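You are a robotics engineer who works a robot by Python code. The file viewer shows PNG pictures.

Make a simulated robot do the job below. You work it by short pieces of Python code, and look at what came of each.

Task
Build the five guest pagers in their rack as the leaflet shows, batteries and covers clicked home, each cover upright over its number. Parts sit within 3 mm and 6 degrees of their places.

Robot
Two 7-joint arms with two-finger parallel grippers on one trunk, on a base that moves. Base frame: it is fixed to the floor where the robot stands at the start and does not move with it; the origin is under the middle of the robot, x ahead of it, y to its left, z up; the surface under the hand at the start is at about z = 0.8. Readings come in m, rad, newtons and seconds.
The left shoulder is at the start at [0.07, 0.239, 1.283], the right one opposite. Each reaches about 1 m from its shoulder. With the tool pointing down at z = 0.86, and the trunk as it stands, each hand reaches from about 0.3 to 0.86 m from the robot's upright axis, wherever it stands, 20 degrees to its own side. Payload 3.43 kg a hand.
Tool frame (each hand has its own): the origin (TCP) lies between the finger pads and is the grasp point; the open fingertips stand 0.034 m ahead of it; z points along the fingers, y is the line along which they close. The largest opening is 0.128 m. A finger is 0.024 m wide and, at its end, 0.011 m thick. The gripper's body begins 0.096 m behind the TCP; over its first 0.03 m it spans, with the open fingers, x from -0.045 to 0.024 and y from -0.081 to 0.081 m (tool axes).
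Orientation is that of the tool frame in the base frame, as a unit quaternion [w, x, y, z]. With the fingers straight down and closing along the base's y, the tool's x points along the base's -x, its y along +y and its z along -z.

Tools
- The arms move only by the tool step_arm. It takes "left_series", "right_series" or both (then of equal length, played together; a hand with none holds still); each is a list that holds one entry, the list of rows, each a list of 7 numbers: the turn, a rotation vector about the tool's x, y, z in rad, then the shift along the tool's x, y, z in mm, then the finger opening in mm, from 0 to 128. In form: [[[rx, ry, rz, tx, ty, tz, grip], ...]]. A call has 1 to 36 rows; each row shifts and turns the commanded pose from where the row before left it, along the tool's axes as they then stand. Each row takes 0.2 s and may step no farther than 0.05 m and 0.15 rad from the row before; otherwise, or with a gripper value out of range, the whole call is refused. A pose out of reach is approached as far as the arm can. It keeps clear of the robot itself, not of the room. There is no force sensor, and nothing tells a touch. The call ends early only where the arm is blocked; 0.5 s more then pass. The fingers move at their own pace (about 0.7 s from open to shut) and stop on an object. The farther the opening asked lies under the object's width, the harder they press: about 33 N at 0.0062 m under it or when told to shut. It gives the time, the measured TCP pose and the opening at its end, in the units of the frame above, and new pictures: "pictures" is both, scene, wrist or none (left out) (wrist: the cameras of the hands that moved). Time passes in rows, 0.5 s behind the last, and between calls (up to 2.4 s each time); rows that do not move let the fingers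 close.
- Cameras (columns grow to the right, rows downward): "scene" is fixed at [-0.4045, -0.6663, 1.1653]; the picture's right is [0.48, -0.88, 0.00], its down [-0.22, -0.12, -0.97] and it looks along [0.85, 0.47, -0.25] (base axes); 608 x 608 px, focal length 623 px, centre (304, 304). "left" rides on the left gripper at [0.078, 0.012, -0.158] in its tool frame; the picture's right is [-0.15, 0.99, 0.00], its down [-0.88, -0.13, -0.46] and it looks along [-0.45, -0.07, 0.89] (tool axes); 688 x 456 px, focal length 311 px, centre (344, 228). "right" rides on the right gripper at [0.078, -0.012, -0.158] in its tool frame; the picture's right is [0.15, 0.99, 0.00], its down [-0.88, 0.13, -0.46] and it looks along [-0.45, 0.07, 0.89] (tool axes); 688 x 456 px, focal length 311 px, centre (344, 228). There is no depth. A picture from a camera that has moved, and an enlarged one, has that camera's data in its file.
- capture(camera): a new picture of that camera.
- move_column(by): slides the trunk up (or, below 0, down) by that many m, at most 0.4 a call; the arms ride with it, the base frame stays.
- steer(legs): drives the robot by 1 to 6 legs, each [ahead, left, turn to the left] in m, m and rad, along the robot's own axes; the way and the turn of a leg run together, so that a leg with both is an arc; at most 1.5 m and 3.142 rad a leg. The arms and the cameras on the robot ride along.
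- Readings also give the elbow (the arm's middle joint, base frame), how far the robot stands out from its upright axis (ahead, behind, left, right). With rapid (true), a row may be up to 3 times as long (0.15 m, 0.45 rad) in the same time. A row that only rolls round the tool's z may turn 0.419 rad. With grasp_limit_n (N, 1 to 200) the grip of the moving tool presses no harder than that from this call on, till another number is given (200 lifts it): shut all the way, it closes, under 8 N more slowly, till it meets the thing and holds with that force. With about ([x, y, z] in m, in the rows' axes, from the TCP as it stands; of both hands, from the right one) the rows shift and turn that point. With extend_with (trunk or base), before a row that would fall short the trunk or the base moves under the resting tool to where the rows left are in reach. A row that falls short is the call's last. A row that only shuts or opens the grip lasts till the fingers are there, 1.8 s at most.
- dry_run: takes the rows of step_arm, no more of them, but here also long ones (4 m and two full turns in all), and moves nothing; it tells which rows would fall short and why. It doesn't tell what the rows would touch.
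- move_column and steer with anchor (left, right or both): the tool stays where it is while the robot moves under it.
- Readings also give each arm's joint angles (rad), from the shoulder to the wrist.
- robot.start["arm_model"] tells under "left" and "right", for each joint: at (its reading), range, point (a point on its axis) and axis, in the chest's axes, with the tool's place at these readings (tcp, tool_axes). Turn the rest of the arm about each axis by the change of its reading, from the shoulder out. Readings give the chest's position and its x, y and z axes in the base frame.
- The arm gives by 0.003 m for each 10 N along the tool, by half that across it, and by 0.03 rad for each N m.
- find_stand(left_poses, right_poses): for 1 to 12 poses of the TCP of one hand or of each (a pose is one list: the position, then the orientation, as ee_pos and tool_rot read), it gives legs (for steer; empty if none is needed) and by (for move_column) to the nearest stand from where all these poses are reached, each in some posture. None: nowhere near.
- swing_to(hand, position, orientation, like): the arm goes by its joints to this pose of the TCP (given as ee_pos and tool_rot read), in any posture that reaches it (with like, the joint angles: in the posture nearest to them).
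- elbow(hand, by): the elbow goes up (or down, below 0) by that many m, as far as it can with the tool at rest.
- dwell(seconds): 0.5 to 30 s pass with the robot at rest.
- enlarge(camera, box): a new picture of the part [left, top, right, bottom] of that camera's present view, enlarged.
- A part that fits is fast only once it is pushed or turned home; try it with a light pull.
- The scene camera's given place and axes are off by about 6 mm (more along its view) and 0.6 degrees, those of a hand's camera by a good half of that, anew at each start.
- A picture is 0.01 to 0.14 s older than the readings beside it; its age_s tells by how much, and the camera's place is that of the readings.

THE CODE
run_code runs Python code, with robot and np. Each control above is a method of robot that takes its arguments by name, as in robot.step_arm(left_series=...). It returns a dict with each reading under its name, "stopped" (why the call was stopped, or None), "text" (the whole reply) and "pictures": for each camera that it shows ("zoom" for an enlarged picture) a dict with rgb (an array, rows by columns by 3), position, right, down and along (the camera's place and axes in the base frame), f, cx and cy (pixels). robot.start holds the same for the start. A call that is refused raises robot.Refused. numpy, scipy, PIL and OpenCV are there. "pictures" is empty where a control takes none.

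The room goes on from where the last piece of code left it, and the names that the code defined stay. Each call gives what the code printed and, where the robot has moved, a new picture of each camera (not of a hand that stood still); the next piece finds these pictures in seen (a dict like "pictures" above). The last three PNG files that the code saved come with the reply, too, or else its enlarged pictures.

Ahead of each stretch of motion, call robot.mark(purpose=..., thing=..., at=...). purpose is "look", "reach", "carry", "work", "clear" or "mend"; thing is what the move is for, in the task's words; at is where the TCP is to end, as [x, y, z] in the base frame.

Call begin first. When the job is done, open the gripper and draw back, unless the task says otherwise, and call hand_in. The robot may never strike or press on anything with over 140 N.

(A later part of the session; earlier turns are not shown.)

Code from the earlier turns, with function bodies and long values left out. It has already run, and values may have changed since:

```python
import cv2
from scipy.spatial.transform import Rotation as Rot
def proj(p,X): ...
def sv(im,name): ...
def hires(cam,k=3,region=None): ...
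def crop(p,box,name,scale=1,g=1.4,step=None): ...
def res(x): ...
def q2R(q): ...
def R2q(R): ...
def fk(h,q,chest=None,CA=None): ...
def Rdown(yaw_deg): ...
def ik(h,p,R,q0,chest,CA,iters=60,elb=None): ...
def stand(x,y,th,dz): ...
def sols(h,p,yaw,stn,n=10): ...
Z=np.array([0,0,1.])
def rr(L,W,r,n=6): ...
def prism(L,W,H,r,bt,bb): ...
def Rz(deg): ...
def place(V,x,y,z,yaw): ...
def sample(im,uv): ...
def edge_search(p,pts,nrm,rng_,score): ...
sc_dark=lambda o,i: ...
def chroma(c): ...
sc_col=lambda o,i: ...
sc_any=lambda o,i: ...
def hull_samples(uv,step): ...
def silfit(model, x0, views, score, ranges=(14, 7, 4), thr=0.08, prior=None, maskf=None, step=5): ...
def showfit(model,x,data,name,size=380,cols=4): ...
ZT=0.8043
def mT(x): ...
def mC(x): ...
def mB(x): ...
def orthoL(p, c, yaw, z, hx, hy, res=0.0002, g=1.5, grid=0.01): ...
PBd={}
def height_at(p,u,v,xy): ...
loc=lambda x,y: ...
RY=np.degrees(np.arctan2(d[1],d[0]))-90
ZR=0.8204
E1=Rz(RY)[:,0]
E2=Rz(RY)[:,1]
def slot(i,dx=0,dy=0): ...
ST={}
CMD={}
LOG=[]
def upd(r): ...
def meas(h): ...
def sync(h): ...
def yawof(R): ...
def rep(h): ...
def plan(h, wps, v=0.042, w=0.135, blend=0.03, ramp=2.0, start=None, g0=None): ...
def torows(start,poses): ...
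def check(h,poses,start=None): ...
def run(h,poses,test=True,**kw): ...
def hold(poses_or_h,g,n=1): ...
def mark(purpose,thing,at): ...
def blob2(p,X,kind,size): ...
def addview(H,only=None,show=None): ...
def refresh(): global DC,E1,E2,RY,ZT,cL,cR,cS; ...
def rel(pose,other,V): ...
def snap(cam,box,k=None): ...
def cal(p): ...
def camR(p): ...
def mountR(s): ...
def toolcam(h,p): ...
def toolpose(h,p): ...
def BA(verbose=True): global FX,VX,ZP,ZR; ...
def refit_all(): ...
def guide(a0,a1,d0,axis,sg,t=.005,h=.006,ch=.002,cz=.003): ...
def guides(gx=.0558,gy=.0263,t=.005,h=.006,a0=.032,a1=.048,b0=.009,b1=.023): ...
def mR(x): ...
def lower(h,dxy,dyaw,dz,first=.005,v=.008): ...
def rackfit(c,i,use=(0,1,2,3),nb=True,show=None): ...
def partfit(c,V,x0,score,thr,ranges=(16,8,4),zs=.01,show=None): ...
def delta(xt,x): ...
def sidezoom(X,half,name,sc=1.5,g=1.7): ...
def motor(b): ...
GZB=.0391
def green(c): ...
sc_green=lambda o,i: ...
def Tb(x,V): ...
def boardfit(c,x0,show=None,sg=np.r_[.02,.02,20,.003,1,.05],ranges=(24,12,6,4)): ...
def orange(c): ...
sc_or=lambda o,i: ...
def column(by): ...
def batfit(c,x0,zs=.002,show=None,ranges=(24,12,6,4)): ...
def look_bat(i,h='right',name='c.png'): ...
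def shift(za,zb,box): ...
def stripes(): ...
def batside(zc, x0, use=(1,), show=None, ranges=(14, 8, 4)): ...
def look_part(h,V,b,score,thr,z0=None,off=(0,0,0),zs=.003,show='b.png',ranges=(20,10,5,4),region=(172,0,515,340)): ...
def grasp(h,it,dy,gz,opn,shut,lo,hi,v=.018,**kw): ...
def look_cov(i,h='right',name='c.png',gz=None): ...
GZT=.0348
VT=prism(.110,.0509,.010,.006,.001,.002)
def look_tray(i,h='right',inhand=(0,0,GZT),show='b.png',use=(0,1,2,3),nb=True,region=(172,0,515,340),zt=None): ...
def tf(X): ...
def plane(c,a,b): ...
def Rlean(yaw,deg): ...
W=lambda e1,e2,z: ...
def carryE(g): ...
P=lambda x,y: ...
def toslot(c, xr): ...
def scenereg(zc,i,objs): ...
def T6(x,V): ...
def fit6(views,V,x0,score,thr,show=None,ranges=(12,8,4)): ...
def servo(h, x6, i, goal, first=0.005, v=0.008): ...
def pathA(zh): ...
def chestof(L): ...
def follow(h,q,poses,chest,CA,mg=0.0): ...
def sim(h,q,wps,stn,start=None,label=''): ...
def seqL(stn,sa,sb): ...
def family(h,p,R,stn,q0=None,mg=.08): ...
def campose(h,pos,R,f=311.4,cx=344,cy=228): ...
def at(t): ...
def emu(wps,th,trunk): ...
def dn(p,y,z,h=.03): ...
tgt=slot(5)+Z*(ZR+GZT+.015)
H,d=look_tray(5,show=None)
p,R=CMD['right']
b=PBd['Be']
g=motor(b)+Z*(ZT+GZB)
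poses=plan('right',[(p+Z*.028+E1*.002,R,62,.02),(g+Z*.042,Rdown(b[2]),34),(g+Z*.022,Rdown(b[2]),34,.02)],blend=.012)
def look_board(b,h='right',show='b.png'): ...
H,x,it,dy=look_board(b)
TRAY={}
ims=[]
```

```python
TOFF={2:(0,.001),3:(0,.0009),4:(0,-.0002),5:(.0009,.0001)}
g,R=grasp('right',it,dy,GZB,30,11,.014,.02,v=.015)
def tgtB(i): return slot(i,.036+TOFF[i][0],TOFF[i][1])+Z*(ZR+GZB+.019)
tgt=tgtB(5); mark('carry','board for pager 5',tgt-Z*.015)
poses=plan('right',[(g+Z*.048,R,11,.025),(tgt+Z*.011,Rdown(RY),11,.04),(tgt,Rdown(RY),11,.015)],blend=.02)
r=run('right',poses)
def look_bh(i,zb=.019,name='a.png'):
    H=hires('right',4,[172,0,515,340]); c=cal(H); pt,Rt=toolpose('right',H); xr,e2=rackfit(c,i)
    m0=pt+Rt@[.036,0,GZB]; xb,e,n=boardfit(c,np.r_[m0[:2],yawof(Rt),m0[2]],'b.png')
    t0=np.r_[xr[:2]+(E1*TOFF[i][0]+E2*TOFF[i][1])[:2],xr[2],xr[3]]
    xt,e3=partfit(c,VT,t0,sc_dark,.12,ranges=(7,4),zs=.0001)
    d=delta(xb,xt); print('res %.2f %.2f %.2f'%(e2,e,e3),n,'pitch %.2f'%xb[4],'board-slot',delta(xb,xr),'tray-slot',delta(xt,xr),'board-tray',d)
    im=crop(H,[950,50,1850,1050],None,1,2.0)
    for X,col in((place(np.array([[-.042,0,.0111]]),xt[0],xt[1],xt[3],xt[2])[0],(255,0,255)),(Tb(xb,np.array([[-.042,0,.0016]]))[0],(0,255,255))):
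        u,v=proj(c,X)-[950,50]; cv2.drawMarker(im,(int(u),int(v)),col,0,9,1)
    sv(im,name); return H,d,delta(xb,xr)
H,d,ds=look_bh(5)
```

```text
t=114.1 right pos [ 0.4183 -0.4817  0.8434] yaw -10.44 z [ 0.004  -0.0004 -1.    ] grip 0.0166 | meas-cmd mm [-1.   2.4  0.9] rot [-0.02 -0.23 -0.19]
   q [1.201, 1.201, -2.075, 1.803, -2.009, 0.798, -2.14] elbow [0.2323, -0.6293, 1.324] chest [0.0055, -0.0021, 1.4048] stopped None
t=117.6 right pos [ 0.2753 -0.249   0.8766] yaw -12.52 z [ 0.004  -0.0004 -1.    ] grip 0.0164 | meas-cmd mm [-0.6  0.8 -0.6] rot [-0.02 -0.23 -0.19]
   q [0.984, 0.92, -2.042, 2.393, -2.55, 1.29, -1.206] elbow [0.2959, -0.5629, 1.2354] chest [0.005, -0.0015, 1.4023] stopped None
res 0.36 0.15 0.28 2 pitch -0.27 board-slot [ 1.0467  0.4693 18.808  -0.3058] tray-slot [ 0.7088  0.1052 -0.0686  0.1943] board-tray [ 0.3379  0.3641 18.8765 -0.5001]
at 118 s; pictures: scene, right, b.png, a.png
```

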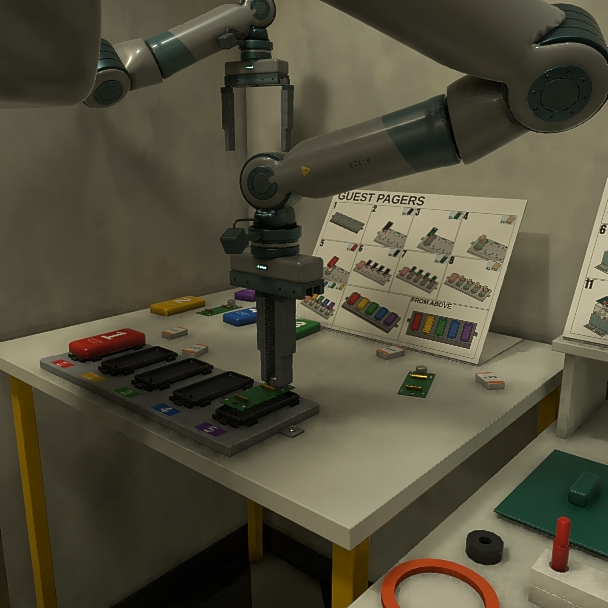

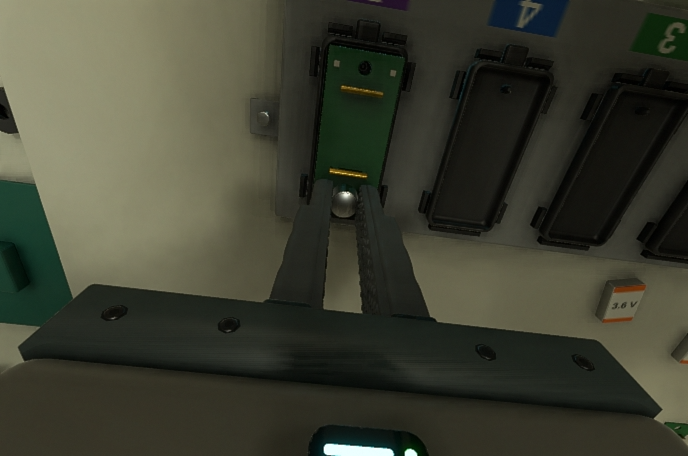

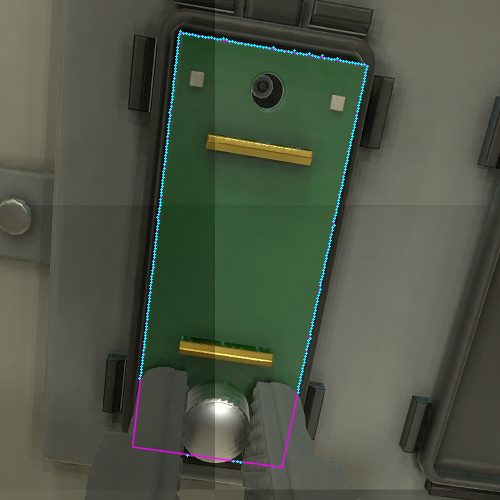

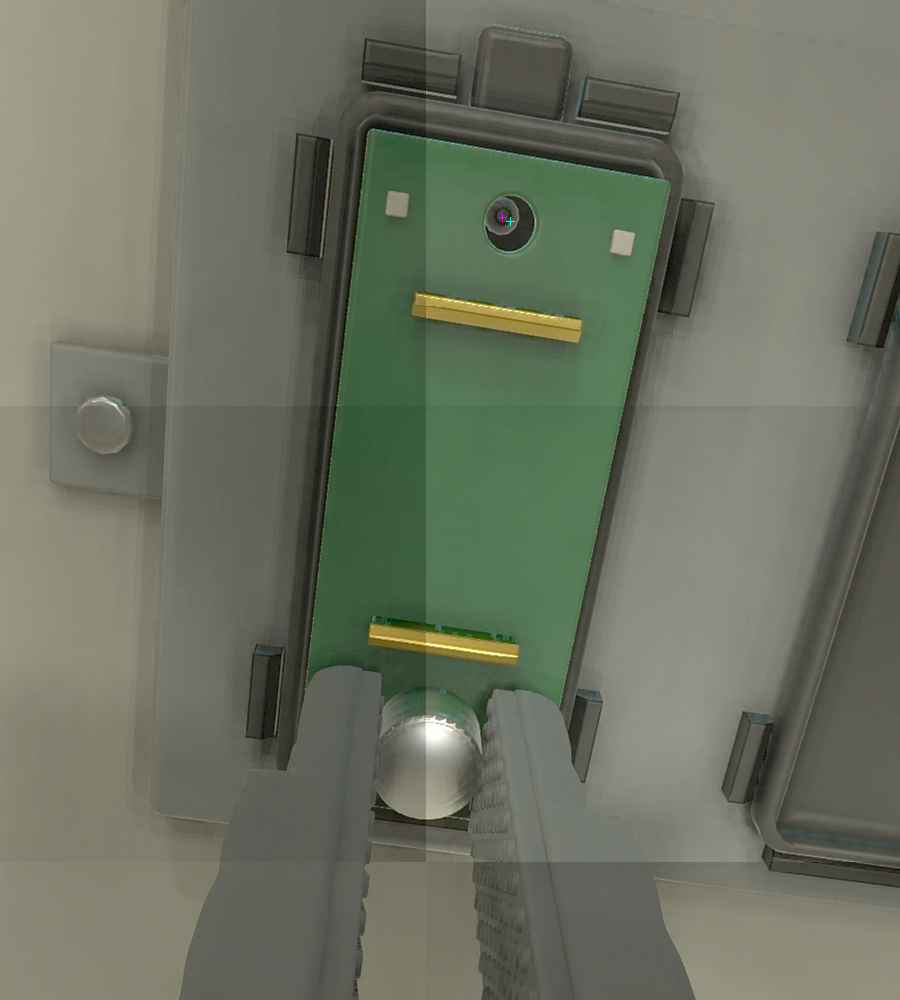

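```python
def place_board(i,d,bias=(0,0)):
    dyaw=-d[3]; dxy=(-d[0]/1000+bias[0],-d[1]/1000+.036*np.radians(dyaw)+bias[1])
    run('right',lower('right',dxy,dyaw,d[2]/1000-.0037))
    H,d2,ds=look_bh(i); z=sidezoom(slot(i)+Z*(ZR+.012),48+4*i,'c.png')
    return d2,ds
d2,ds=place_board(5,d,(-.0005,0))
```

```text
t=119.3 right pos [ 0.2753 -0.2489  0.8631] yaw -11.93 z [ 0.0058 -0.0026 -1.    ] grip 0.0164 | meas-cmd mm [0.3 0.8 1.1] rot [-0.15 -0.33 -0.11]
   q [0.962, 0.908, -2.047, 2.356, -2.569, 1.267, -1.218] elbow [0.296, -0.5585, 1.2263] chest [0.0049, -0.0016, 1.4023] stopped None
res 0.49 0.16 0.45 2 pitch -0.45 board-slot [0.5431 0.6791 4.4964 0.1617] tray-slot [0.0307 0.0956 0.4056 0.2574] board-tray [ 0.5124  0.5834  4.0908 -0.0957]
at 119 s; pictures: scene, right, b.png, a.png, c.png
```

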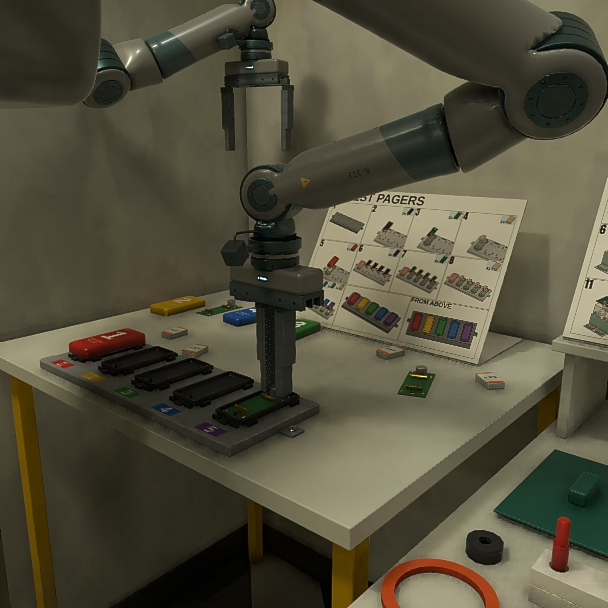

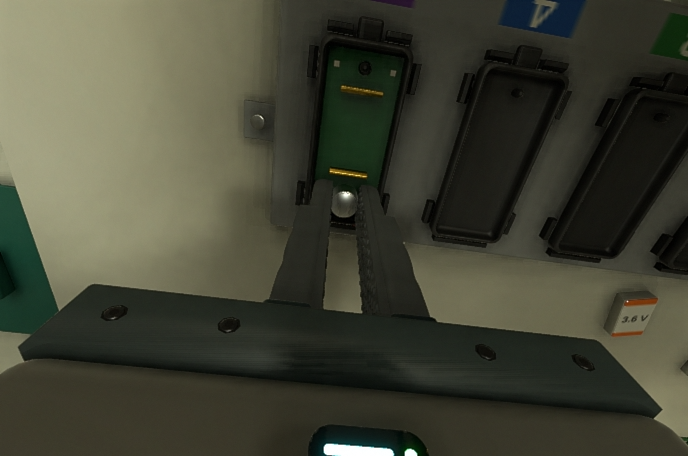

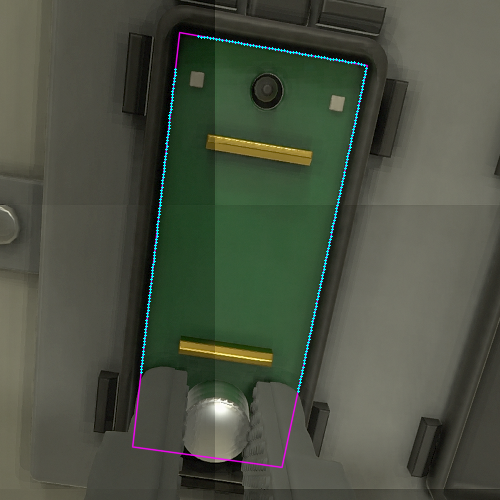

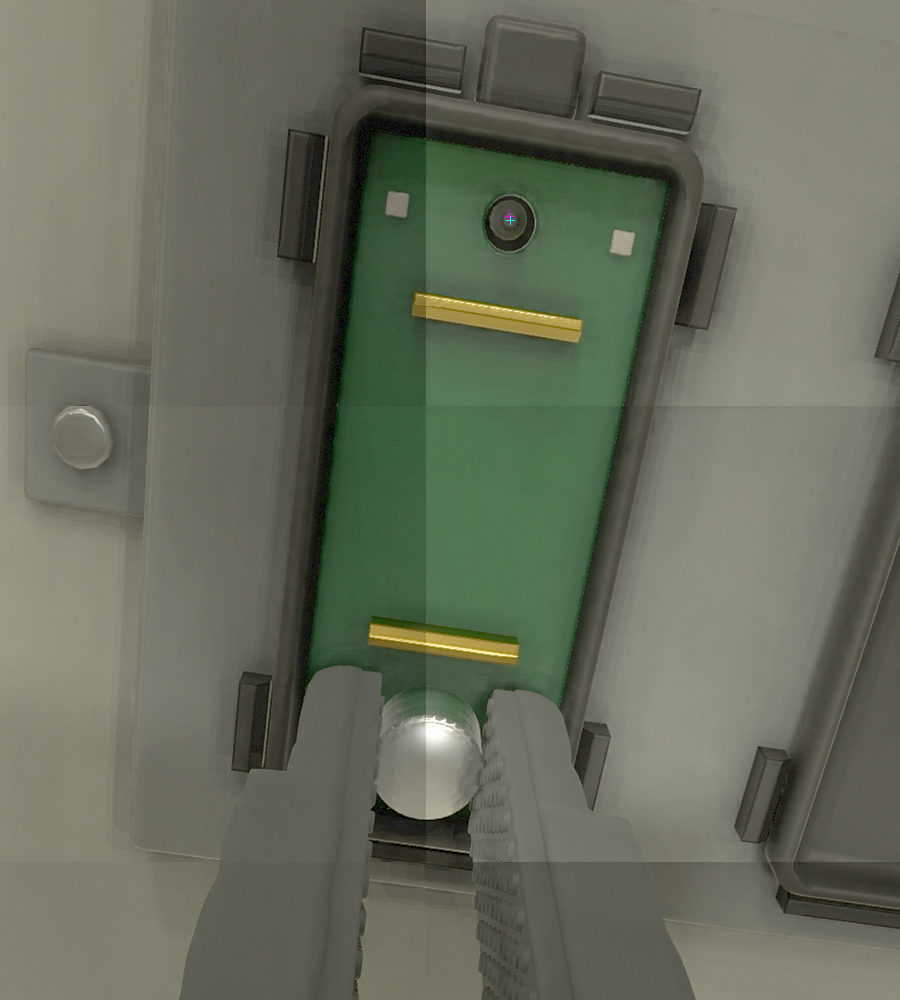

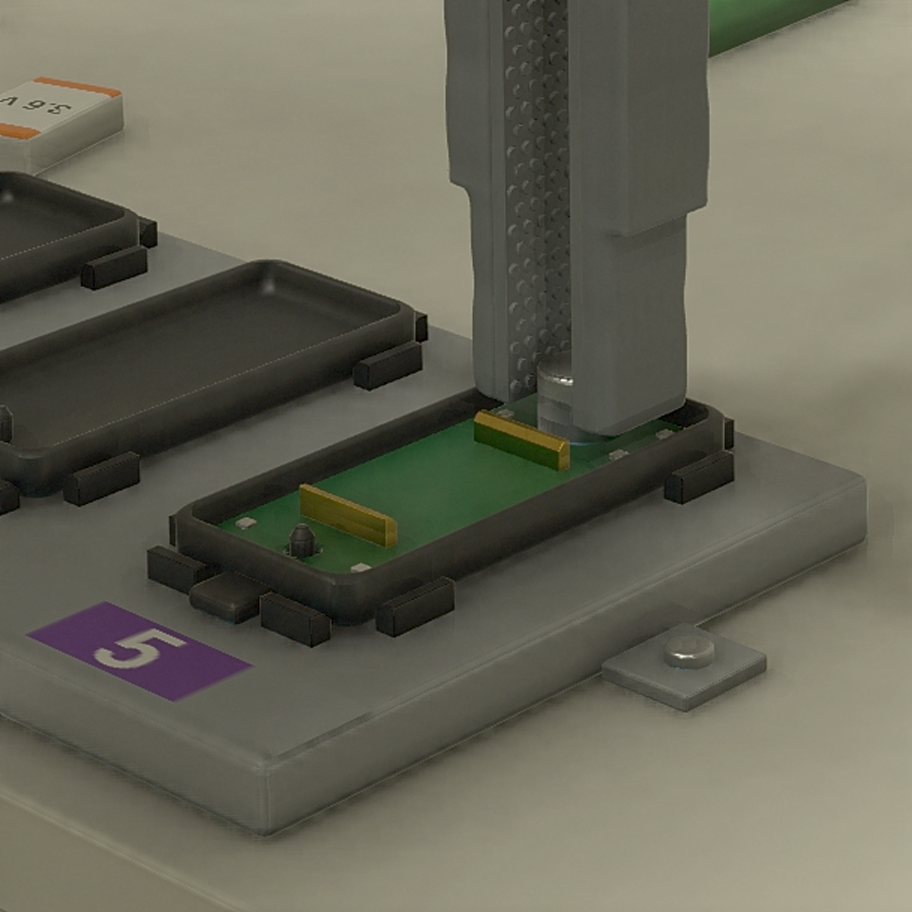

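```python
BOFF={5:(ds[0]/1000,ds[1]/1000,ds[3])}
p,R=CMD['right']; mark('clear','board for pager 5',p+Z*.03); r=run('right',hold('right',22,1),test=False)
b=PBd['Bd']; g=motor(b)+Z*(ZT+GZB); mark('reach','board for pager 4',g)
poses=plan('right',[(p+Z*.024,R,22,.02),(g+Z*.042,Rdown(b[2]),34),(g+Z*.022,Rdown(b[2]),34,.02)],blend=.010)
r=run('right',poses)
H,x,it,dy=look_board(b); assert np.abs(it[:2]).max()<.005 and abs(dy)<2
g,R=grasp('right',it,dy,GZB,30,11,.014,.02,v=.015)
tgt=tgtB(4); mark('carry','board for pager 4',tgt-Z*.015)
poses=plan('right',[(g+Z*.052,R,11,.025),(tgt+Z*.017,Rdown(RY),11,.04),(tgt,Rdown(RY),11,.015)],blend=.02)
r=run('right',poses)
H,d,ds=look_bh(4)
```

```text
t=119.8 right pos [ 0.2758 -0.2484  0.8631] yaw -11.93 z [ 0.0038 -0.0024 -1.    ] grip 0.0223 | meas-cmd mm [0.8 1.3 1.1] rot [-0.14 -0.22 -0.11]
   q [0.963, 0.908, -2.046, 2.354, -2.566, 1.267, -1.218] elbow [0.296, -0.5585, 1.2263] chest [0.0051, -0.0015, 1.4023] stopped None
t=122.3 right pos [ 0.5014 -0.3788  0.8638] yaw 8.72 z [ 0.0041 -0.0017 -1.    ] grip 0.0346 | meas-cmd mm [ 0.4  2.7 -0.5] rot [-0.1  -0.24 -0.29]
   q [1.312, 0.962, -2.084, 1.775, -1.941, 0.911, -2.309] elbow [0.3252, -0.5736, 1.3169] chest [0.0048, -0.0017, 1.4033] stopped None
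fit [ 0.4646 -0.3868  8.982   0.8054] res 0.20 6 motor in tool [ 1.7665 -1.6902 61.008 ] dyaw 0.23
t=123.7 right pos [ 0.5002 -0.3804  0.8431] yaw 9.18 z [ 0.0022 -0.0018 -1.    ] grip 0.0167 | meas-cmd mm [0.7 3.1 0.7] rot [-0.1  -0.12 -0.06]
   q [1.272, 0.942, -2.084, 1.728, -1.95, 0.873, -2.328] elbow [0.328, -0.5691, 1.309] chest [0.0049, -0.0017, 1.4033] stopped None
t=126.6 right pos [ 0.2954 -0.1602  0.8781] yaw -12.52 z [ 0.0002  0.002  -1.    ] grip 0.016 | meas-cmd mm [1.3 1.8 0.9] rot [ 0.11 -0.01 -0.19]
   q [0.993, 0.66, -1.995, 2.327, -2.459, 1.393, -1.07] elbow [0.3603, -0.4787, 1.2005] chest [0.0057, -0.0015, 1.4063] stopped None
res 0.66 0.15 0.16 2 pitch -0.14 board-slot [ 0.4344  1.492  18.642  -0.7015] tray-slot [-0.1312 -0.2335  0.0117 -0.1307] board-tray [ 0.5655  1.7254 18.6303 -0.5708]
at 127 s; pictures: scene, right, b.png, a.png
```

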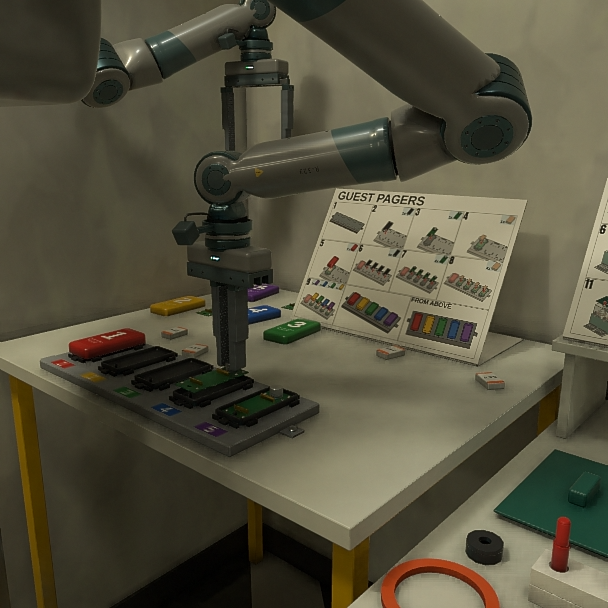

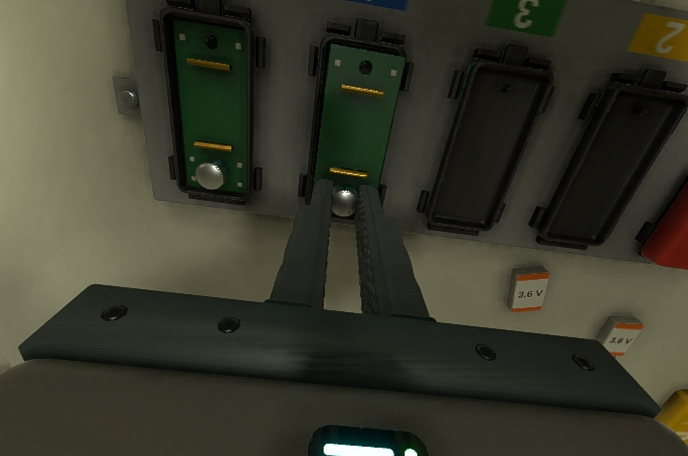

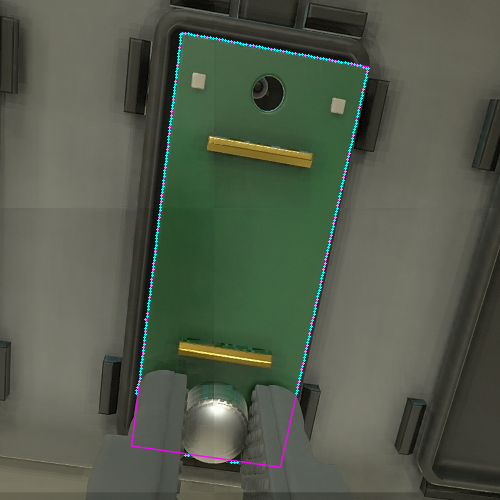

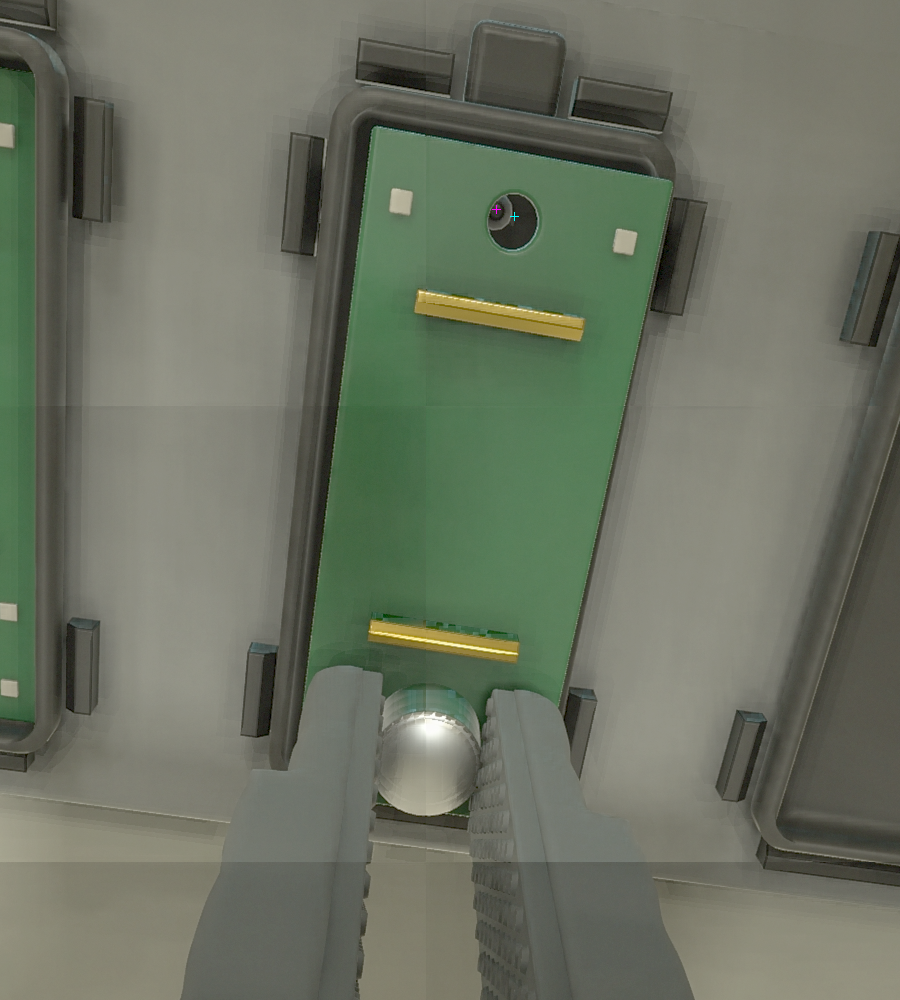

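```python
d2,ds=place_board(4,d,(-.0004,-.0002))
```

```text
t=127.7 right pos [ 0.2931 -0.1629  0.8626] yaw -11.93 z [ 0.0022  0.0018 -1.    ] grip 0.016 | meas-cmd mm [0.2 0.4 0.3] rot [ 0.1  -0.13 -0.18]
   q [0.974, 0.661, -2.007, 2.293, -2.484, 1.367, -1.089] elbow [0.3575, -0.4796, 1.1947] chest [0.0057, -0.0012, 1.4063] stopped None
res 0.65 0.20 0.31 2 pitch 0.03 board-slot [-0.1943 -0.3746  4.4103 -0.1526] tray-slot [-0.1446 -0.186  -0.0079 -0.0667] board-tray [-0.0497 -0.1886  4.4182 -0.0859]
at 128 s; pictures: scene, right, b.png, a.png, c.png
```

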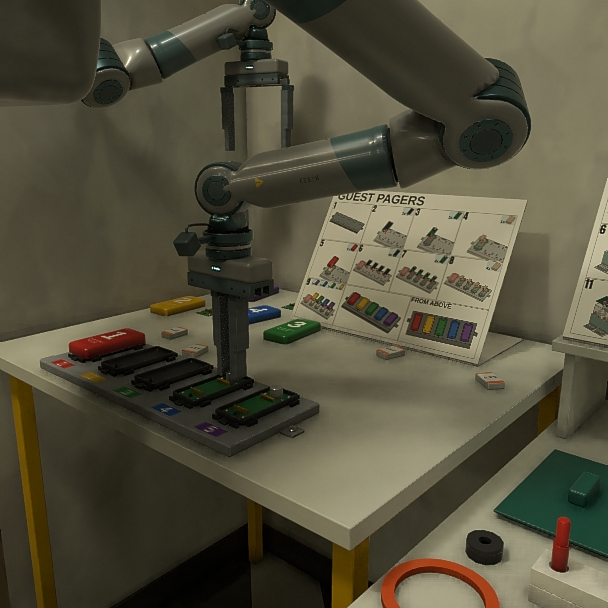

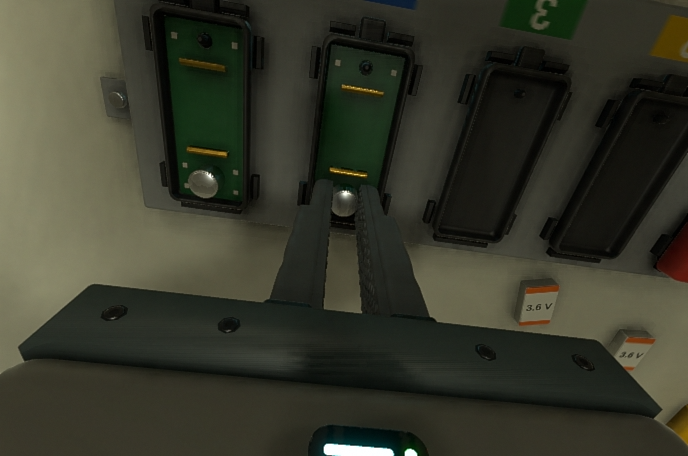

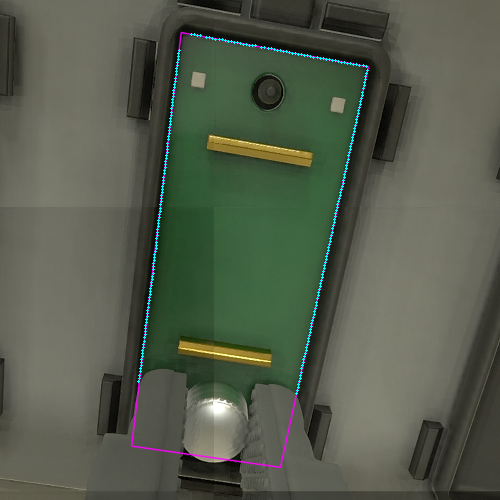

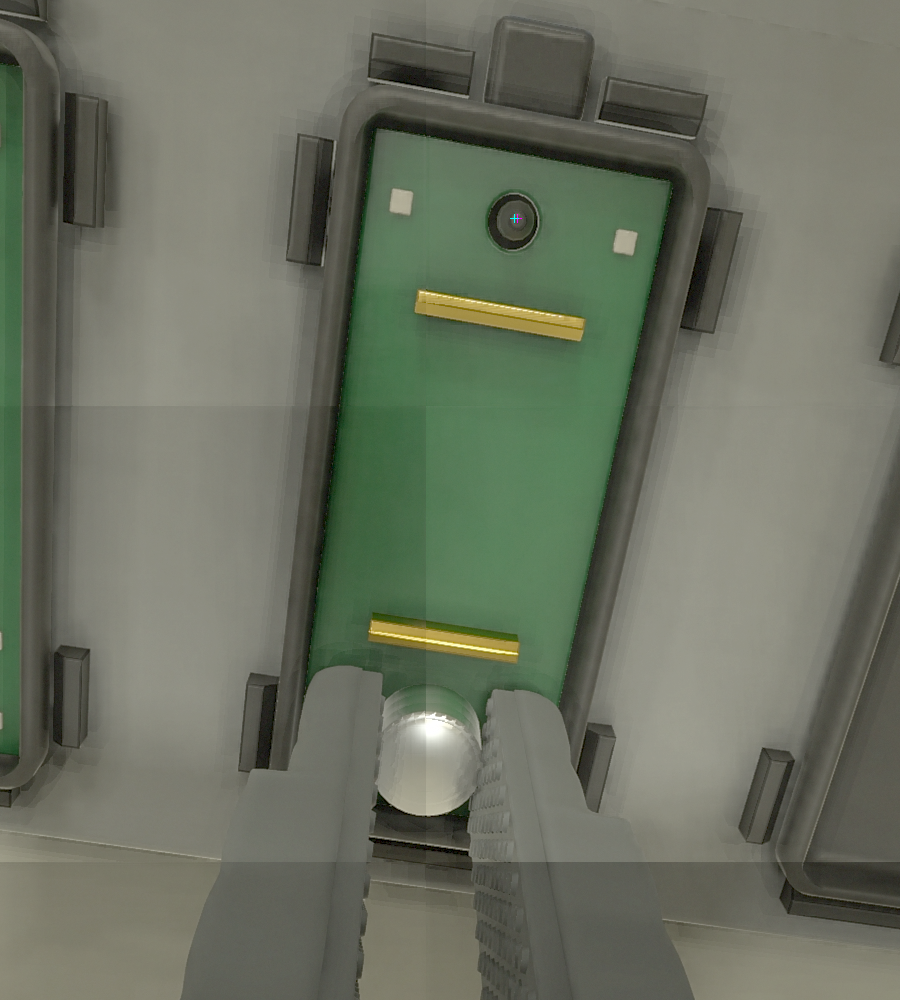

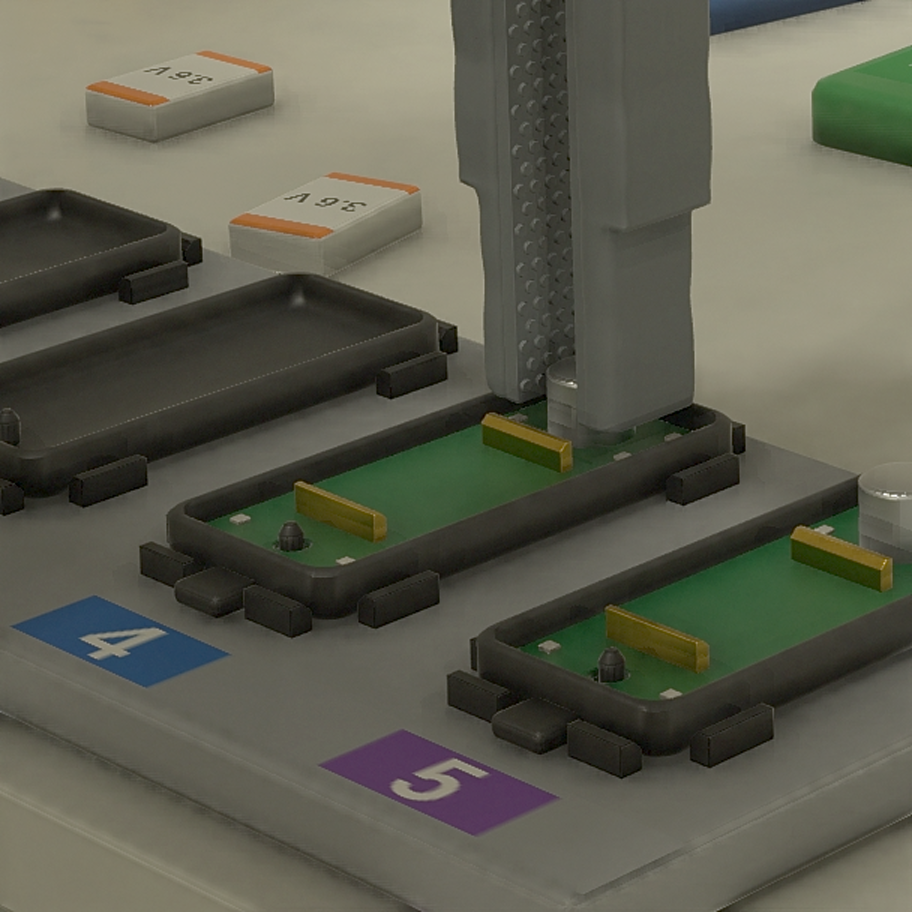

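```python
BOFF[4]=(ds[0]/1000,ds[1]/1000,ds[3])
p,R=CMD['right']; mark('clear','board for pager 4',W(.40,-.17,.90))
poses=hold('right',22,1)+plan('right',[(p+Z*.03,R,22,.02),(W(.40,-.17,.905),Rdown(-25),34,.03)],blend=.012); r=run('right',poses)
def spheres(h,q,ch,CA,g=.128):
    t,Rt,pts,_=fk(h,q,ch,CA); S=[(pts[3],.08),(pts[5],.06),((pts[3]+pts[5])/2,.055),((pts[1]+pts[3])/2,.075)]
    for v,r_ in [([.085,.012*(1 if h=='left' else -1),-.17],.032),([0,0,-.17],.04)]+[([x,y,-.12],.028) for x in(-.02,0) for y in(-.042,0,.042)]+[([0,s*(g/2+.006),z],.015) for s in(1,-1) for z in(.02,-.03,-.09)]:
        S.append((t+Rt@np.array(v),r_))
    return np.array([s[0] for s in S]),np.array([s[1] for s in S])
ch,CA=chestof(ST); qL=np.array(ST['left_joint angles'])
RPOS=[(np.array(L['right_joint angles']),*chestof(L)) for L in LOG if abs(L['t']-96.8)<.2]
def rate(qp):
    out={}
    w=[];zm=[];bw=[]
    for s in np.linspace(0,1,21):
        Pq,rr_=spheres('left',qL+(qp-qL)*s,ch,CA); w.append((.45-Pq@E2-rr_).min()); zm.append((Pq[:,2]-rr_).min()); bw.append((.885-Pq@E1-rr_).min())
    out['path wall']=np.array(w)[[0,1,2,4,8,12,16,20]].round(3); out['zmin']=min(zm); out['back']=min(bw)
    out['turned wall']=[round(float((.45-(Pq@Rz(th).T)@E2-rr_).min()),3) for th in(20,32,38)]
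    Pr,r2=spheres('right',*RPOS[0],g=.07); out['to right']=(np.linalg.norm(Pq[:,None]-Pr[None],axis=-1)-rr_[:,None]-r2).min()
    t,Rt,pts,_=fk('left',qp,ch,CA); out['elbow']=pts[3]; out['wrist']=pts[5]; out['tcp']=t; out['z']=Rt[:,2]; out['x']=Rt[:,0]
    out['to shoulder']=(np.linalg.norm(Pq[4:]-pts[1],axis=1)-rr_[4:]).min()
    return out
for qp in ([-.3,.1,-.25,2.3,.3,.9,0],[-.4,.12,-.2,2.35,.3,.9,1.57],[-.4,.12,-.2,2.35,.3,.9,-1.57],[-.35,.1,-.3,2.35,.3,.85,.76]):
    print(qp); print('  ',rate(np.array(qp)))
```

```text
t=129.9 right pos [ 0.3547 -0.2486  0.9054] yaw -25.29 z [-0.0004 -0.002  -1.    ] grip 0.0344 | meas-cmd mm [0.2 2.8 0.4] rot [-0.11  0.02 -0.29]
   q [1.107, 0.918, -1.934, 2.295, -2.302, 1.262, -1.15] elbow [0.3203, -0.5605, 1.2679] chest [0.0065, -0.0002, 1.4053] stopped None
[-0.3, 0.1, -0.25, 2.3, 0.3, 0.9, 0]
   {'path wall': array([0.005, 0.007, 0.009, 0.016, 0.033, 0.055, 0.081, 0.073]), 'zmin': np.float64(0.8974009113603479), 'back': np.float64(0.0941103554955517), 'turned wall': [-0.015, -0.042, -0.048], 'to right': np.float64(0.04840154103701125), 'elbow': array([-0.0253,  0.2752,  0.9884]), 'wrist': array([0.284 , 0.1882, 1.094 ]), 'tcp': array([0.3582, 0.2199, 1.3158]), 'z': array([0.3147, 0.1346, 0.9396]), 'x': array([ 0.8745, -0.4262, -0.2318]), 'to shoulder': np.float64(0.26616137291863995)}
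[-0.4, 0.12, -0.2, 2.35, 0.3, 0.9, 1.57]
   {'path wall': array([0.005, 0.007, 0.009, 0.015, 0.032, 0.054, 0.08 , 0.105]), 'zmin': np.float64(0.8980580441122407), 'back': np.float64(0.1045887758526617), 'turned wall': [0.039, 0.001, -0.011], 'to right': np.float64(0.0433288968468247), 'elbow': array([-0.0657,  0.2853,  1.0008]), 'wrist': array([0.2512, 0.2081, 1.0901]), 'tcp': array([0.3343, 0.2378, 1.3089]), 'z': array([0.3527, 0.1256, 0.9273]), 'x': array([-0.3222, -0.9141,  0.2463]), 'to shoulder': np.float64(0.20398929056013776)}
[-0.4, 0.12, -0.2, 2.35, 0.3, 0.9, -1.57]
   {'path wall': array([0.005, 0.007, 0.009, 0.015, 0.032, 0.054, 0.08 , 0.064]), 'zmin': np.float64(0.8980580441122407), 'back': np.float64(0.0810552834618078), 'turned wall': [0.01, 0.001, -0.011], 'to right': np.float64(0.07406105263191468), 'elbow': array([-0.0657,  0.2853,  1.0008]), 'wrist': array([0.2512, 0.2081, 1.0901]), 'tcp': array([0.3345, 0.2378, 1.3089]), 'z': array([0.3527, 0.1256, 0.9273]), 'x': array([ 0.3236,  0.9135, -0.2467]), 'to shoulder': np.float64(0.2041821750829096)}
[-0.35, 0.1, -0.3, 2.35, 0.3, 0.85, 0.76]
   {'path wall': array([0.005, 0.007, 0.01 , 0.016, 0.035, 0.059, 0.086, 0.113]), 'zmin': np.float64(0.8975920467329406), 'back': np.float64(0.12056804760912655), 'turned wall': [0.021, -0.018, -0.03], 'to right': np.float64(0.008429389933775427), 'elbow': array([-0.0465,  0.2737,  0.9937]), 'wrist': array([0.2591, 0.1752, 1.1   ]), 'tcp': array([0.3464, 0.2045, 1.3173]), 'z': array([0.3702, 0.1239, 0.9207]), 'x': array([ 0.3227, -0.9465, -0.0024]), 'to shoulder': np.float64(0.2153833189910902)}
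at 130 s; pictures: scene, right
```

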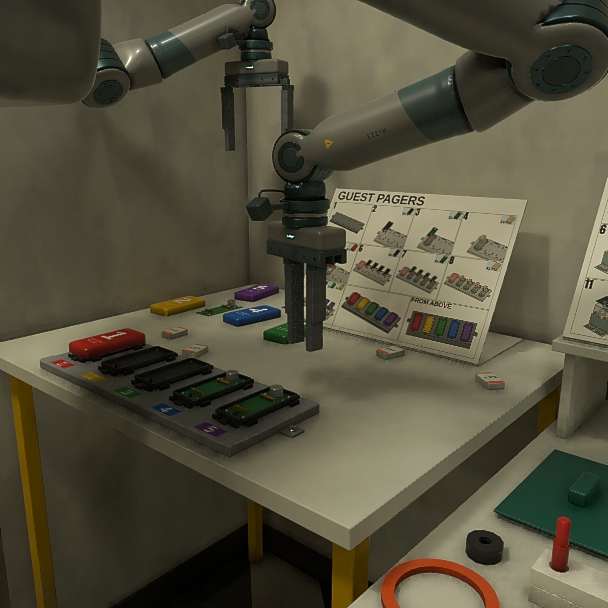

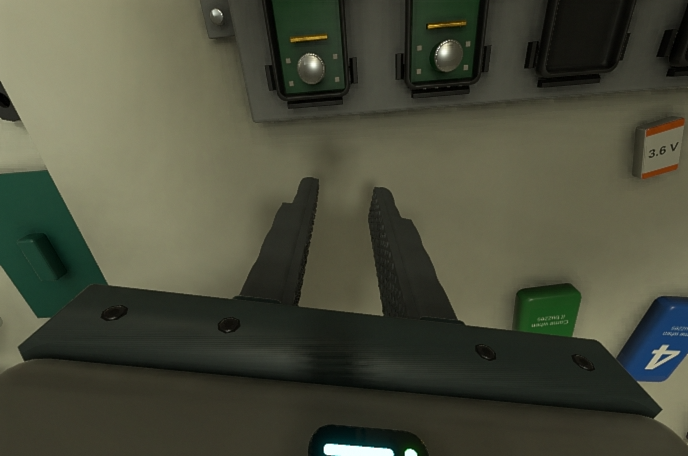

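```python
from scipy.optimize import minimize
def clear(qp):
    Pq,rr_=spheres('left',qp,ch,CA); pts=fk('left',qp,ch,CA)[2]
    w=min((.45-(Pq@Rz(th).T)@E2-rr_).min() for th in(0,20,40))
    Pr,r2=spheres('right',*RPOS[0],g=.07); tr=(np.linalg.norm(Pq[:,None]-Pr[None],axis=-1)-rr_[:,None]-r2).min()
    sh=(np.linalg.norm(Pq[4:]-pts[1],axis=1)-rr_[4:]).min()-.115
    L=Pq[:3].tolist()+Pq[4:].tolist(); L=np.array(L)-ch; r3=np.r_[rr_[:3],rr_[4:]]
    dbox=np.linalg.norm(np.maximum(np.maximum(np.array([-.3,-.16,-.23])-L,L-np.array([.125,.16,.2])),0),axis=1)-r3
    col=np.linalg.norm(np.maximum(np.maximum(np.array([-.3,-.135])-L[:,:2],L[:,:2]-np.array([-.07,.135])),0),axis=1)-r3
    return np.array([w,tr,sh,dbox.min(),col.min(),Pq[0,0]-.08+.33])
f=lambda q:-np.minimum(clear(q)-[.02,0,0,0,0,0],.06).min()+.002*np.sum((q-[-.5,.15,-.1,2.35,.4,1.1,1.3])**2)+10*max(0,q[3]-2.42)
s=minimize(f,[-.55,.15,-.1,2.4,.3,1.2,1.4],method='Nelder-Mead',options=dict(maxiter=700,xatol=1e-3,fatol=1e-4)); qp=s.x; print(qp,clear(qp)); print(rate(qp))
tP,RP,_,_=fk('left',qp,ch,CA)
sync('left'); print(robot.dry_run(left_series=[torows(CMD['left'],[(tP,RP,128)])])['text'])
```

```text
[-0.6923  0.2292 -0.1125  2.2496 -0.0339  1.0233  2.1321] [0.08   0.079  0.094  0.064  0.1172 0.0789]
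{'path wall': array([0.005, 0.005, 0.005, 0.008, 0.022, 0.041, 0.062, 0.08 ]), 'zmin': np.float64(0.9025199849443349), 'back': np.float64(0.0940578294188429), 'turned wall': [0.081, 0.083, 0.083], 'to right': np.float64(0.07898805831900618), 'elbow': array([-0.1711,  0.3342,  1.0632]), 'wrist': array([0.1559, 0.2612, 1.018 ]), 'tcp': array([0.2766, 0.2049, 1.2129]), 'z': array([ 0.5113, -0.239 ,  0.8256]), 'x': array([-0.6361, -0.7512,  0.1764]), 'to shoulder': np.float64(0.20897643779374053)}
every row is in reach
at 130 s; pictures: scene
```

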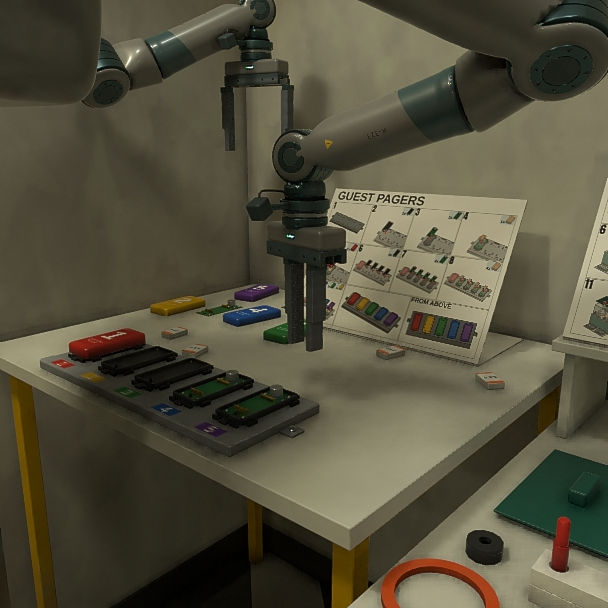

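```python
qp=np.array([-.68,.11,-.02,2.27,0.0,1.0,1.7]); print(clear(qp)); print(rate(qp))
def dev(qa,qb):
    T=np.array([fk('left',qa+(qb-qa)*s,ch,CA)[0] for s in np.linspace(0,1,21)]); a,b_=T[0],T[-1]; d=(b_-a)/np.linalg.norm(b_-a)
    s=np.clip((T-a)@d,0,np.linalg.norm(b_-a)); return np.linalg.norm(T-a-np.outer(s,d),axis=1).max(),min(a[2],b_[2])-T[:,2].min(),T[::4]
print(dev(qL,qp))
qm=(qL+qp)/2; print(dev(qL,qm)[:2],dev(qm,qp)[:2])
```

```text
[0.0179 0.0824 0.0799 0.0848 0.0721 0.0783]
{'path wall': array([0.005, 0.007, 0.01 , 0.018, 0.04 , 0.068, 0.099, 0.101]), 'zmin': np.float64(0.8981494426453093), 'back': np.float64(0.0978159904146856), 'turned wall': [0.057, 0.028, 0.02], 'to right': np.float64(0.08237998271294367), 'elbow': array([-0.1717,  0.2869,  1.054 ]), 'wrist': array([0.1644, 0.2603, 1.0266]), 'tcp': array([0.287 , 0.2353, 1.2267]), 'z': array([ 0.5202, -0.1065,  0.8474]), 'x': array([-0.1934, -0.9811, -0.0045]), 'to shoulder': np.float64(0.19492268997416445)}
(np.float64(0.17569708931518493), np.float64(0.13764253000693571), array([[ 0.7268,  0.0721,  1.1814],
       [ 0.7487, -0.0211,  1.0665],
       [ 0.7356, -0.027 ,  1.0446],
       [ 0.6631,  0.0648,  1.0743],
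       [ 0.5049,  0.1816,  1.1372],
       [ 0.287 ,  0.2353,  1.2267]]))
(np.float64(0.061418745804072666), np.float64(0.011209700647878407)) (np.float64(0.056677395226380795), np.float64(0.0))
at 130 s; pictures: none, as the robot has not moved
```

```python
def leafdist(Pq):
    L=np.c_[Pq@E1,Pq@E2,Pq[:,2]]; d=np.array([.557,1])/np.hypot(.557,1); s=np.clip((L[:,0]-.669)*d[0]+(L[:,2]-.807)*d[1],0,.302)
    C=np.c_[.669+s*d[0],np.clip(L[:,1],-.315,.105),.807+s*d[1]]; return np.linalg.norm(L-C,axis=1)
qp=np.array([-.69,.19,-.11,2.25,0.0,1.02,2.1]); print(clear(qp))
qm=np.array([.5,.08,-.45,2.1,.45,-.55,1.4])
Pr,r2=spheres('right',np.array(ST['right_joint angles']),ch,CA,g=.04)
for qa,qb in((qL,qm),(qm,qp)):
    S_=[spheres('left',qa+(qb-qa)*s,ch,CA) for s in np.linspace(0,1,21)]
    print('wall',np.array([(.45-P_@E2-r_).min() for P_,r_ in S_])[::2].round(3),'leaf',min((leafdist(P_)-r_).min() for P_,r_ in S_),'back',min((.885-P_@E1-r_).min() for P_,r_ in S_),'zmin',min((P_[:,2]-r_).min() for P_,r_ in S_),
      'right',min((np.linalg.norm(P_[:,None]-Pr[None],axis=-1)-r_[:,None]-r2).min() for P_,r_ in S_)); print(dev(qa,qb))
```

```text
[0.07   0.0852 0.0951 0.0603 0.1031 0.0775]
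wall [0.005 0.008 0.011 0.015 0.019 0.024 0.028 0.034 0.039 0.045 0.051] leaf 0.08245279438403327 back 0.10456010278438234 zmin 0.964150287970385 right 0.22605673660463405
(np.float64(0.13156064844393545), np.float64(0.022077239503831114), array([[ 0.7268,  0.0721,  1.1814],
       [ 0.7433, -0.0009,  1.1593],
       [ 0.746 , -0.0594,  1.177 ],
       [ 0.7329, -0.0884,  1.228 ],
       [ 0.701 , -0.079 ,  1.2991],
       [ 0.6457, -0.032 ,  1.3741]]))
wall [0.051 0.055 0.059 0.064 0.069 0.074 0.079 0.084 0.089 0.093 0.096] leaf 0.25228230989307915 back 0.18906033651624388 zmin 0.898863237123431 right 0.22486670147333848
(np.float64(0.08539138551334849), np.float64(0.000532862336804607), array([[ 0.6457, -0.032 ,  1.3741],
       [ 0.6204,  0.0363,  1.3241],
       [ 0.5665,  0.1022,  1.2767],
       [ 0.487 ,  0.1561,  1.2399],
       [ 0.3888,  0.1926,  1.2189],
       [ 0.28  ,  0.2115,  1.2149]]))
at 130 s; pictures: none, as the robot has not moved
```

```python
def swingL(q):
    t,Rt,_,_=fk('left',q,*chestof(ST)); U,_,Vt=np.linalg.svd(Rt); Rt=U@Vt
    r=robot.swing_to(hand='left',position=[float(a) for a in t],orientation=[float(a) for a in R2q(Rt)],like=[float(a) for a in q]); upd(r); sync('left'); rep('left'); return r
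mark('clear','left arm, ahead of the turn to the far boards',fk('left',qp,ch,CA)[0])
swingL(qm); dq=np.array(ST['left_joint angles'])-qm; print(dq); assert np.abs(dq).max()<.15
swingL(qp); print(np.array(ST['left_joint angles'])-qp,clear(np.array(ST['left_joint angles'])),ST['stands out']); rep('right')
```

```text
Traceback (most recent call last):
  File "code83", line 6, in <module>
    swingL(qm); dq=np.array(ST['left_joint angles'])-qm; print(dq); assert np.abs(dq).max()<.15
    ~~~~~~^^^^
  File "code83", line 4, in swingL
    r=robot.swing_to(hand='left',position=[float(a) for a in t],orientation=[float(a) for a in R2q(Rt)],like=[float(a) for a in q]); upd(r); sync('left'); rep('left'); return r
Refused: it found no way there; nothing moved
at 130 s; pictures: scene
```

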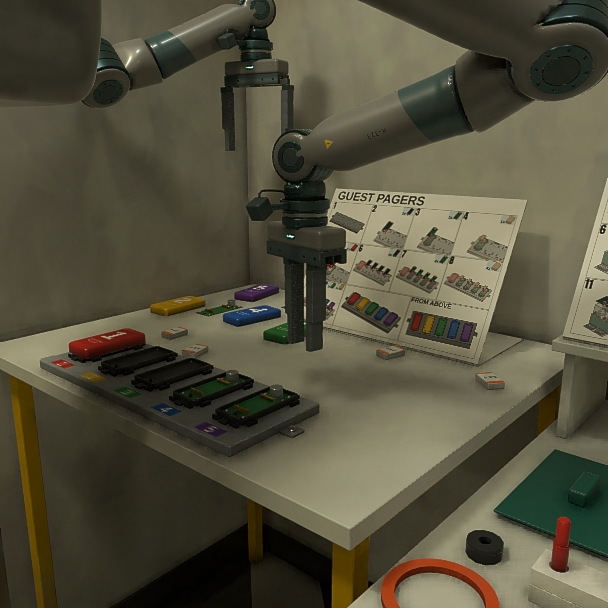

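```python
def jposes(qs,n=60):
    out=[]
    for qa,qb in zip(qs[:-1],qs[1:]):
        for s in np.linspace(0,1,7)[1:]:
            t,Rt,_,_=fk('left',qa+(qb-qa)*s,ch,CA); U,_,Vt=np.linalg.svd(Rt); out.append((t,U@Vt,128))
    return out
t0_,R0_,_,_=fk('left',qL,ch,CA); print(t0_,meas('left')[0],qL)
def simrows(qs,verbose=True):
    ps=plan('left',jposes(qs),start=(t0_,R0_),blend=.01); o,err=follow('left',qL,ps,ch,CA,mg=-.02)
    S_=[spheres('left',a[0],ch,CA) for a in o]; wl=np.array([(.45-P_@E2-r_).min() for P_,r_ in S_])
    if verbose: print(len(ps),'err',err.max(),'wall',wl.round(3),'leaf',min((leafdist(P_)-r_).min() for P_,r_ in S_),'\nq',o[-1][0],clear(o[-1][0]))
    return ps,o,wl
ps,o,wl=simrows([qL,qm,qp]); print(np.array([a[0] for a in o])[::3].round(2))
print(check('left',ps))
```

```text
[0.7268 0.0721 1.1814] [0.731  0.0702 1.1777] [ 1.241  0.12  -0.824  1.162  0.927 -2.021  0.759]
29 err 3.2592935809829776e-05 wall [ 0.005  0.006  0.009  0.01   0.014  0.017  0.02   0.027  0.031  0.039  0.048  0.055  0.066  0.075  0.083  0.092  0.096  0.094  0.082  0.063  0.04   0.018
 -0.003 -0.019 -0.036 -0.049 -0.065 -0.076 -0.081] leaf 0.08434552247714237 
q [-0.529   0.6315 -0.5422  2.2501  0.4457  1.1516  1.4664] [-0.0807  0.0852  0.0951  0.0603  0.182   0.1653]
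[[ 1.22  0.12 -0.81  1.19  0.92 -1.98  0.78]
 [ 1.07  0.12 -0.74  1.38  0.83 -1.69  0.91]
 [ 0.92  0.1  -0.65  1.57  0.72 -1.41  1.03]
 [ 0.76  0.07 -0.55  1.75  0.63 -1.14  1.12]
 [ 0.61  0.03 -0.45  1.93  0.57 -0.88  1.17]
 [ 0.45 -0.02 -0.36  2.1   0.58 -0.6   1.18]
 [ 0.15  0.07 -0.32  2.15  0.71 -0.15  1.18]
 [-0.07  0.28 -0.4   2.18  0.76  0.36  1.25]
 [-0.29  0.46 -0.48  2.22  0.64  0.78  1.37]
 [-0.5   0.61 -0.54  2.25  0.47  1.11  1.46]]
every row is in reach
at 130 s; pictures: scene
```

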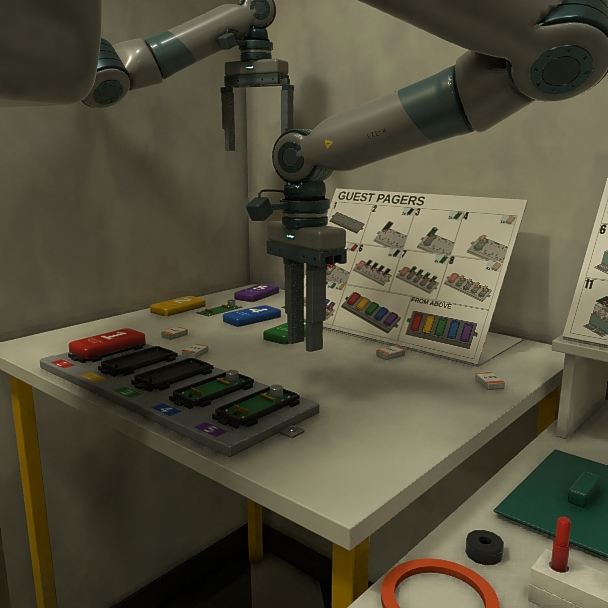

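```python
q1=qL+[-.08,-.05,.03,.12,-.03,.3,.05]
ps,o,wl=simrows([qL,q1,qm])
sync('left'); off=CMD['left'][0]-t0_; dR=CMD['left'][1]@R0_.T
ps=[(p_+off,dR@R_,g_) for p_,R_,g_ in ps]
U,_,Vt=np.linalg.svd(dR); ps=[(p_,Rot.from_matrix(R_).as_matrix(),g_) for p_,R_,g_ in ps]
r=run('left',ps); qn=np.array(ST['left_joint angles']); print(qn-o[-1][0])
S_=[spheres('left',qn+(qp-qn)*s,ch,CA) for s in np.linspace(0,1,11)]; wl=np.array([(.45-P_@E2-r_).min() for P_,r_ in S_]); print(wl,dev(qn,qp)[:2])
assert wl.min()>.03
swingL(qp); print(np.array(ST['left_joint angles'])-qp,clear(np.array(ST['left_joint angles'])),ST['stands out']); rep('right')
```

```text
17 err 1.1163206632027911e-05 wall [0.009 0.017 0.027 0.032 0.033 0.035 0.037 0.041 0.045 0.051 0.057 0.066 0.073 0.083 0.09  0.097 0.101] leaf 0.08265015619890066 
q [ 0.451  -0.0374 -0.3415  2.1     0.5981 -0.6291  1.1554] [-0.0785  0.0516  0.3377  0.1351  0.2771  0.5348]
t=134.4 left pos [ 0.6496 -0.0328  1.3704] yaw 51.60 z [ 0.698  -0.627   0.3458] grip 0.128 | meas-cmd mm [-0.3  1.1 -0.1] rot [ 0.13 -0.06  0.1 ]
   q [0.475, 0.031, -0.398, 2.105, 0.524, -0.585, 1.283] elbow [0.2932, 0.2384, 1.0375] chest [0.0051, -0.0008, 1.4055] stopped None
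[ 0.024   0.0684 -0.0565  0.005  -0.0741  0.0441  0.1276]
[0.0718 0.0737 0.0761 0.0788 0.0818 0.0848 0.0878 0.0906 0.093  0.095  0.0963] (np.float64(0.09575760240460263), np.float64(0.0007866950976114229))
Traceback (most recent call last):
  File "code85", line 10, in <module>
    swingL(qp); print(np.array(ST['left_joint angles'])-qp,clear(np.array(ST['left_joint angles'])),ST['stands out']); rep('right')
    ~~~~~~^^^^
  File "code83", line 4, in swingL
    r=robot.swing_to(hand='left',position=[float(a) for a in t],orientation=[float(a) for a in R2q(Rt)],like=[float(a) for a in q]); upd(r); sync('left'); rep('left'); return r
Refused: it found no way there; nothing moved
at 134 s; pictures: scene, left
```

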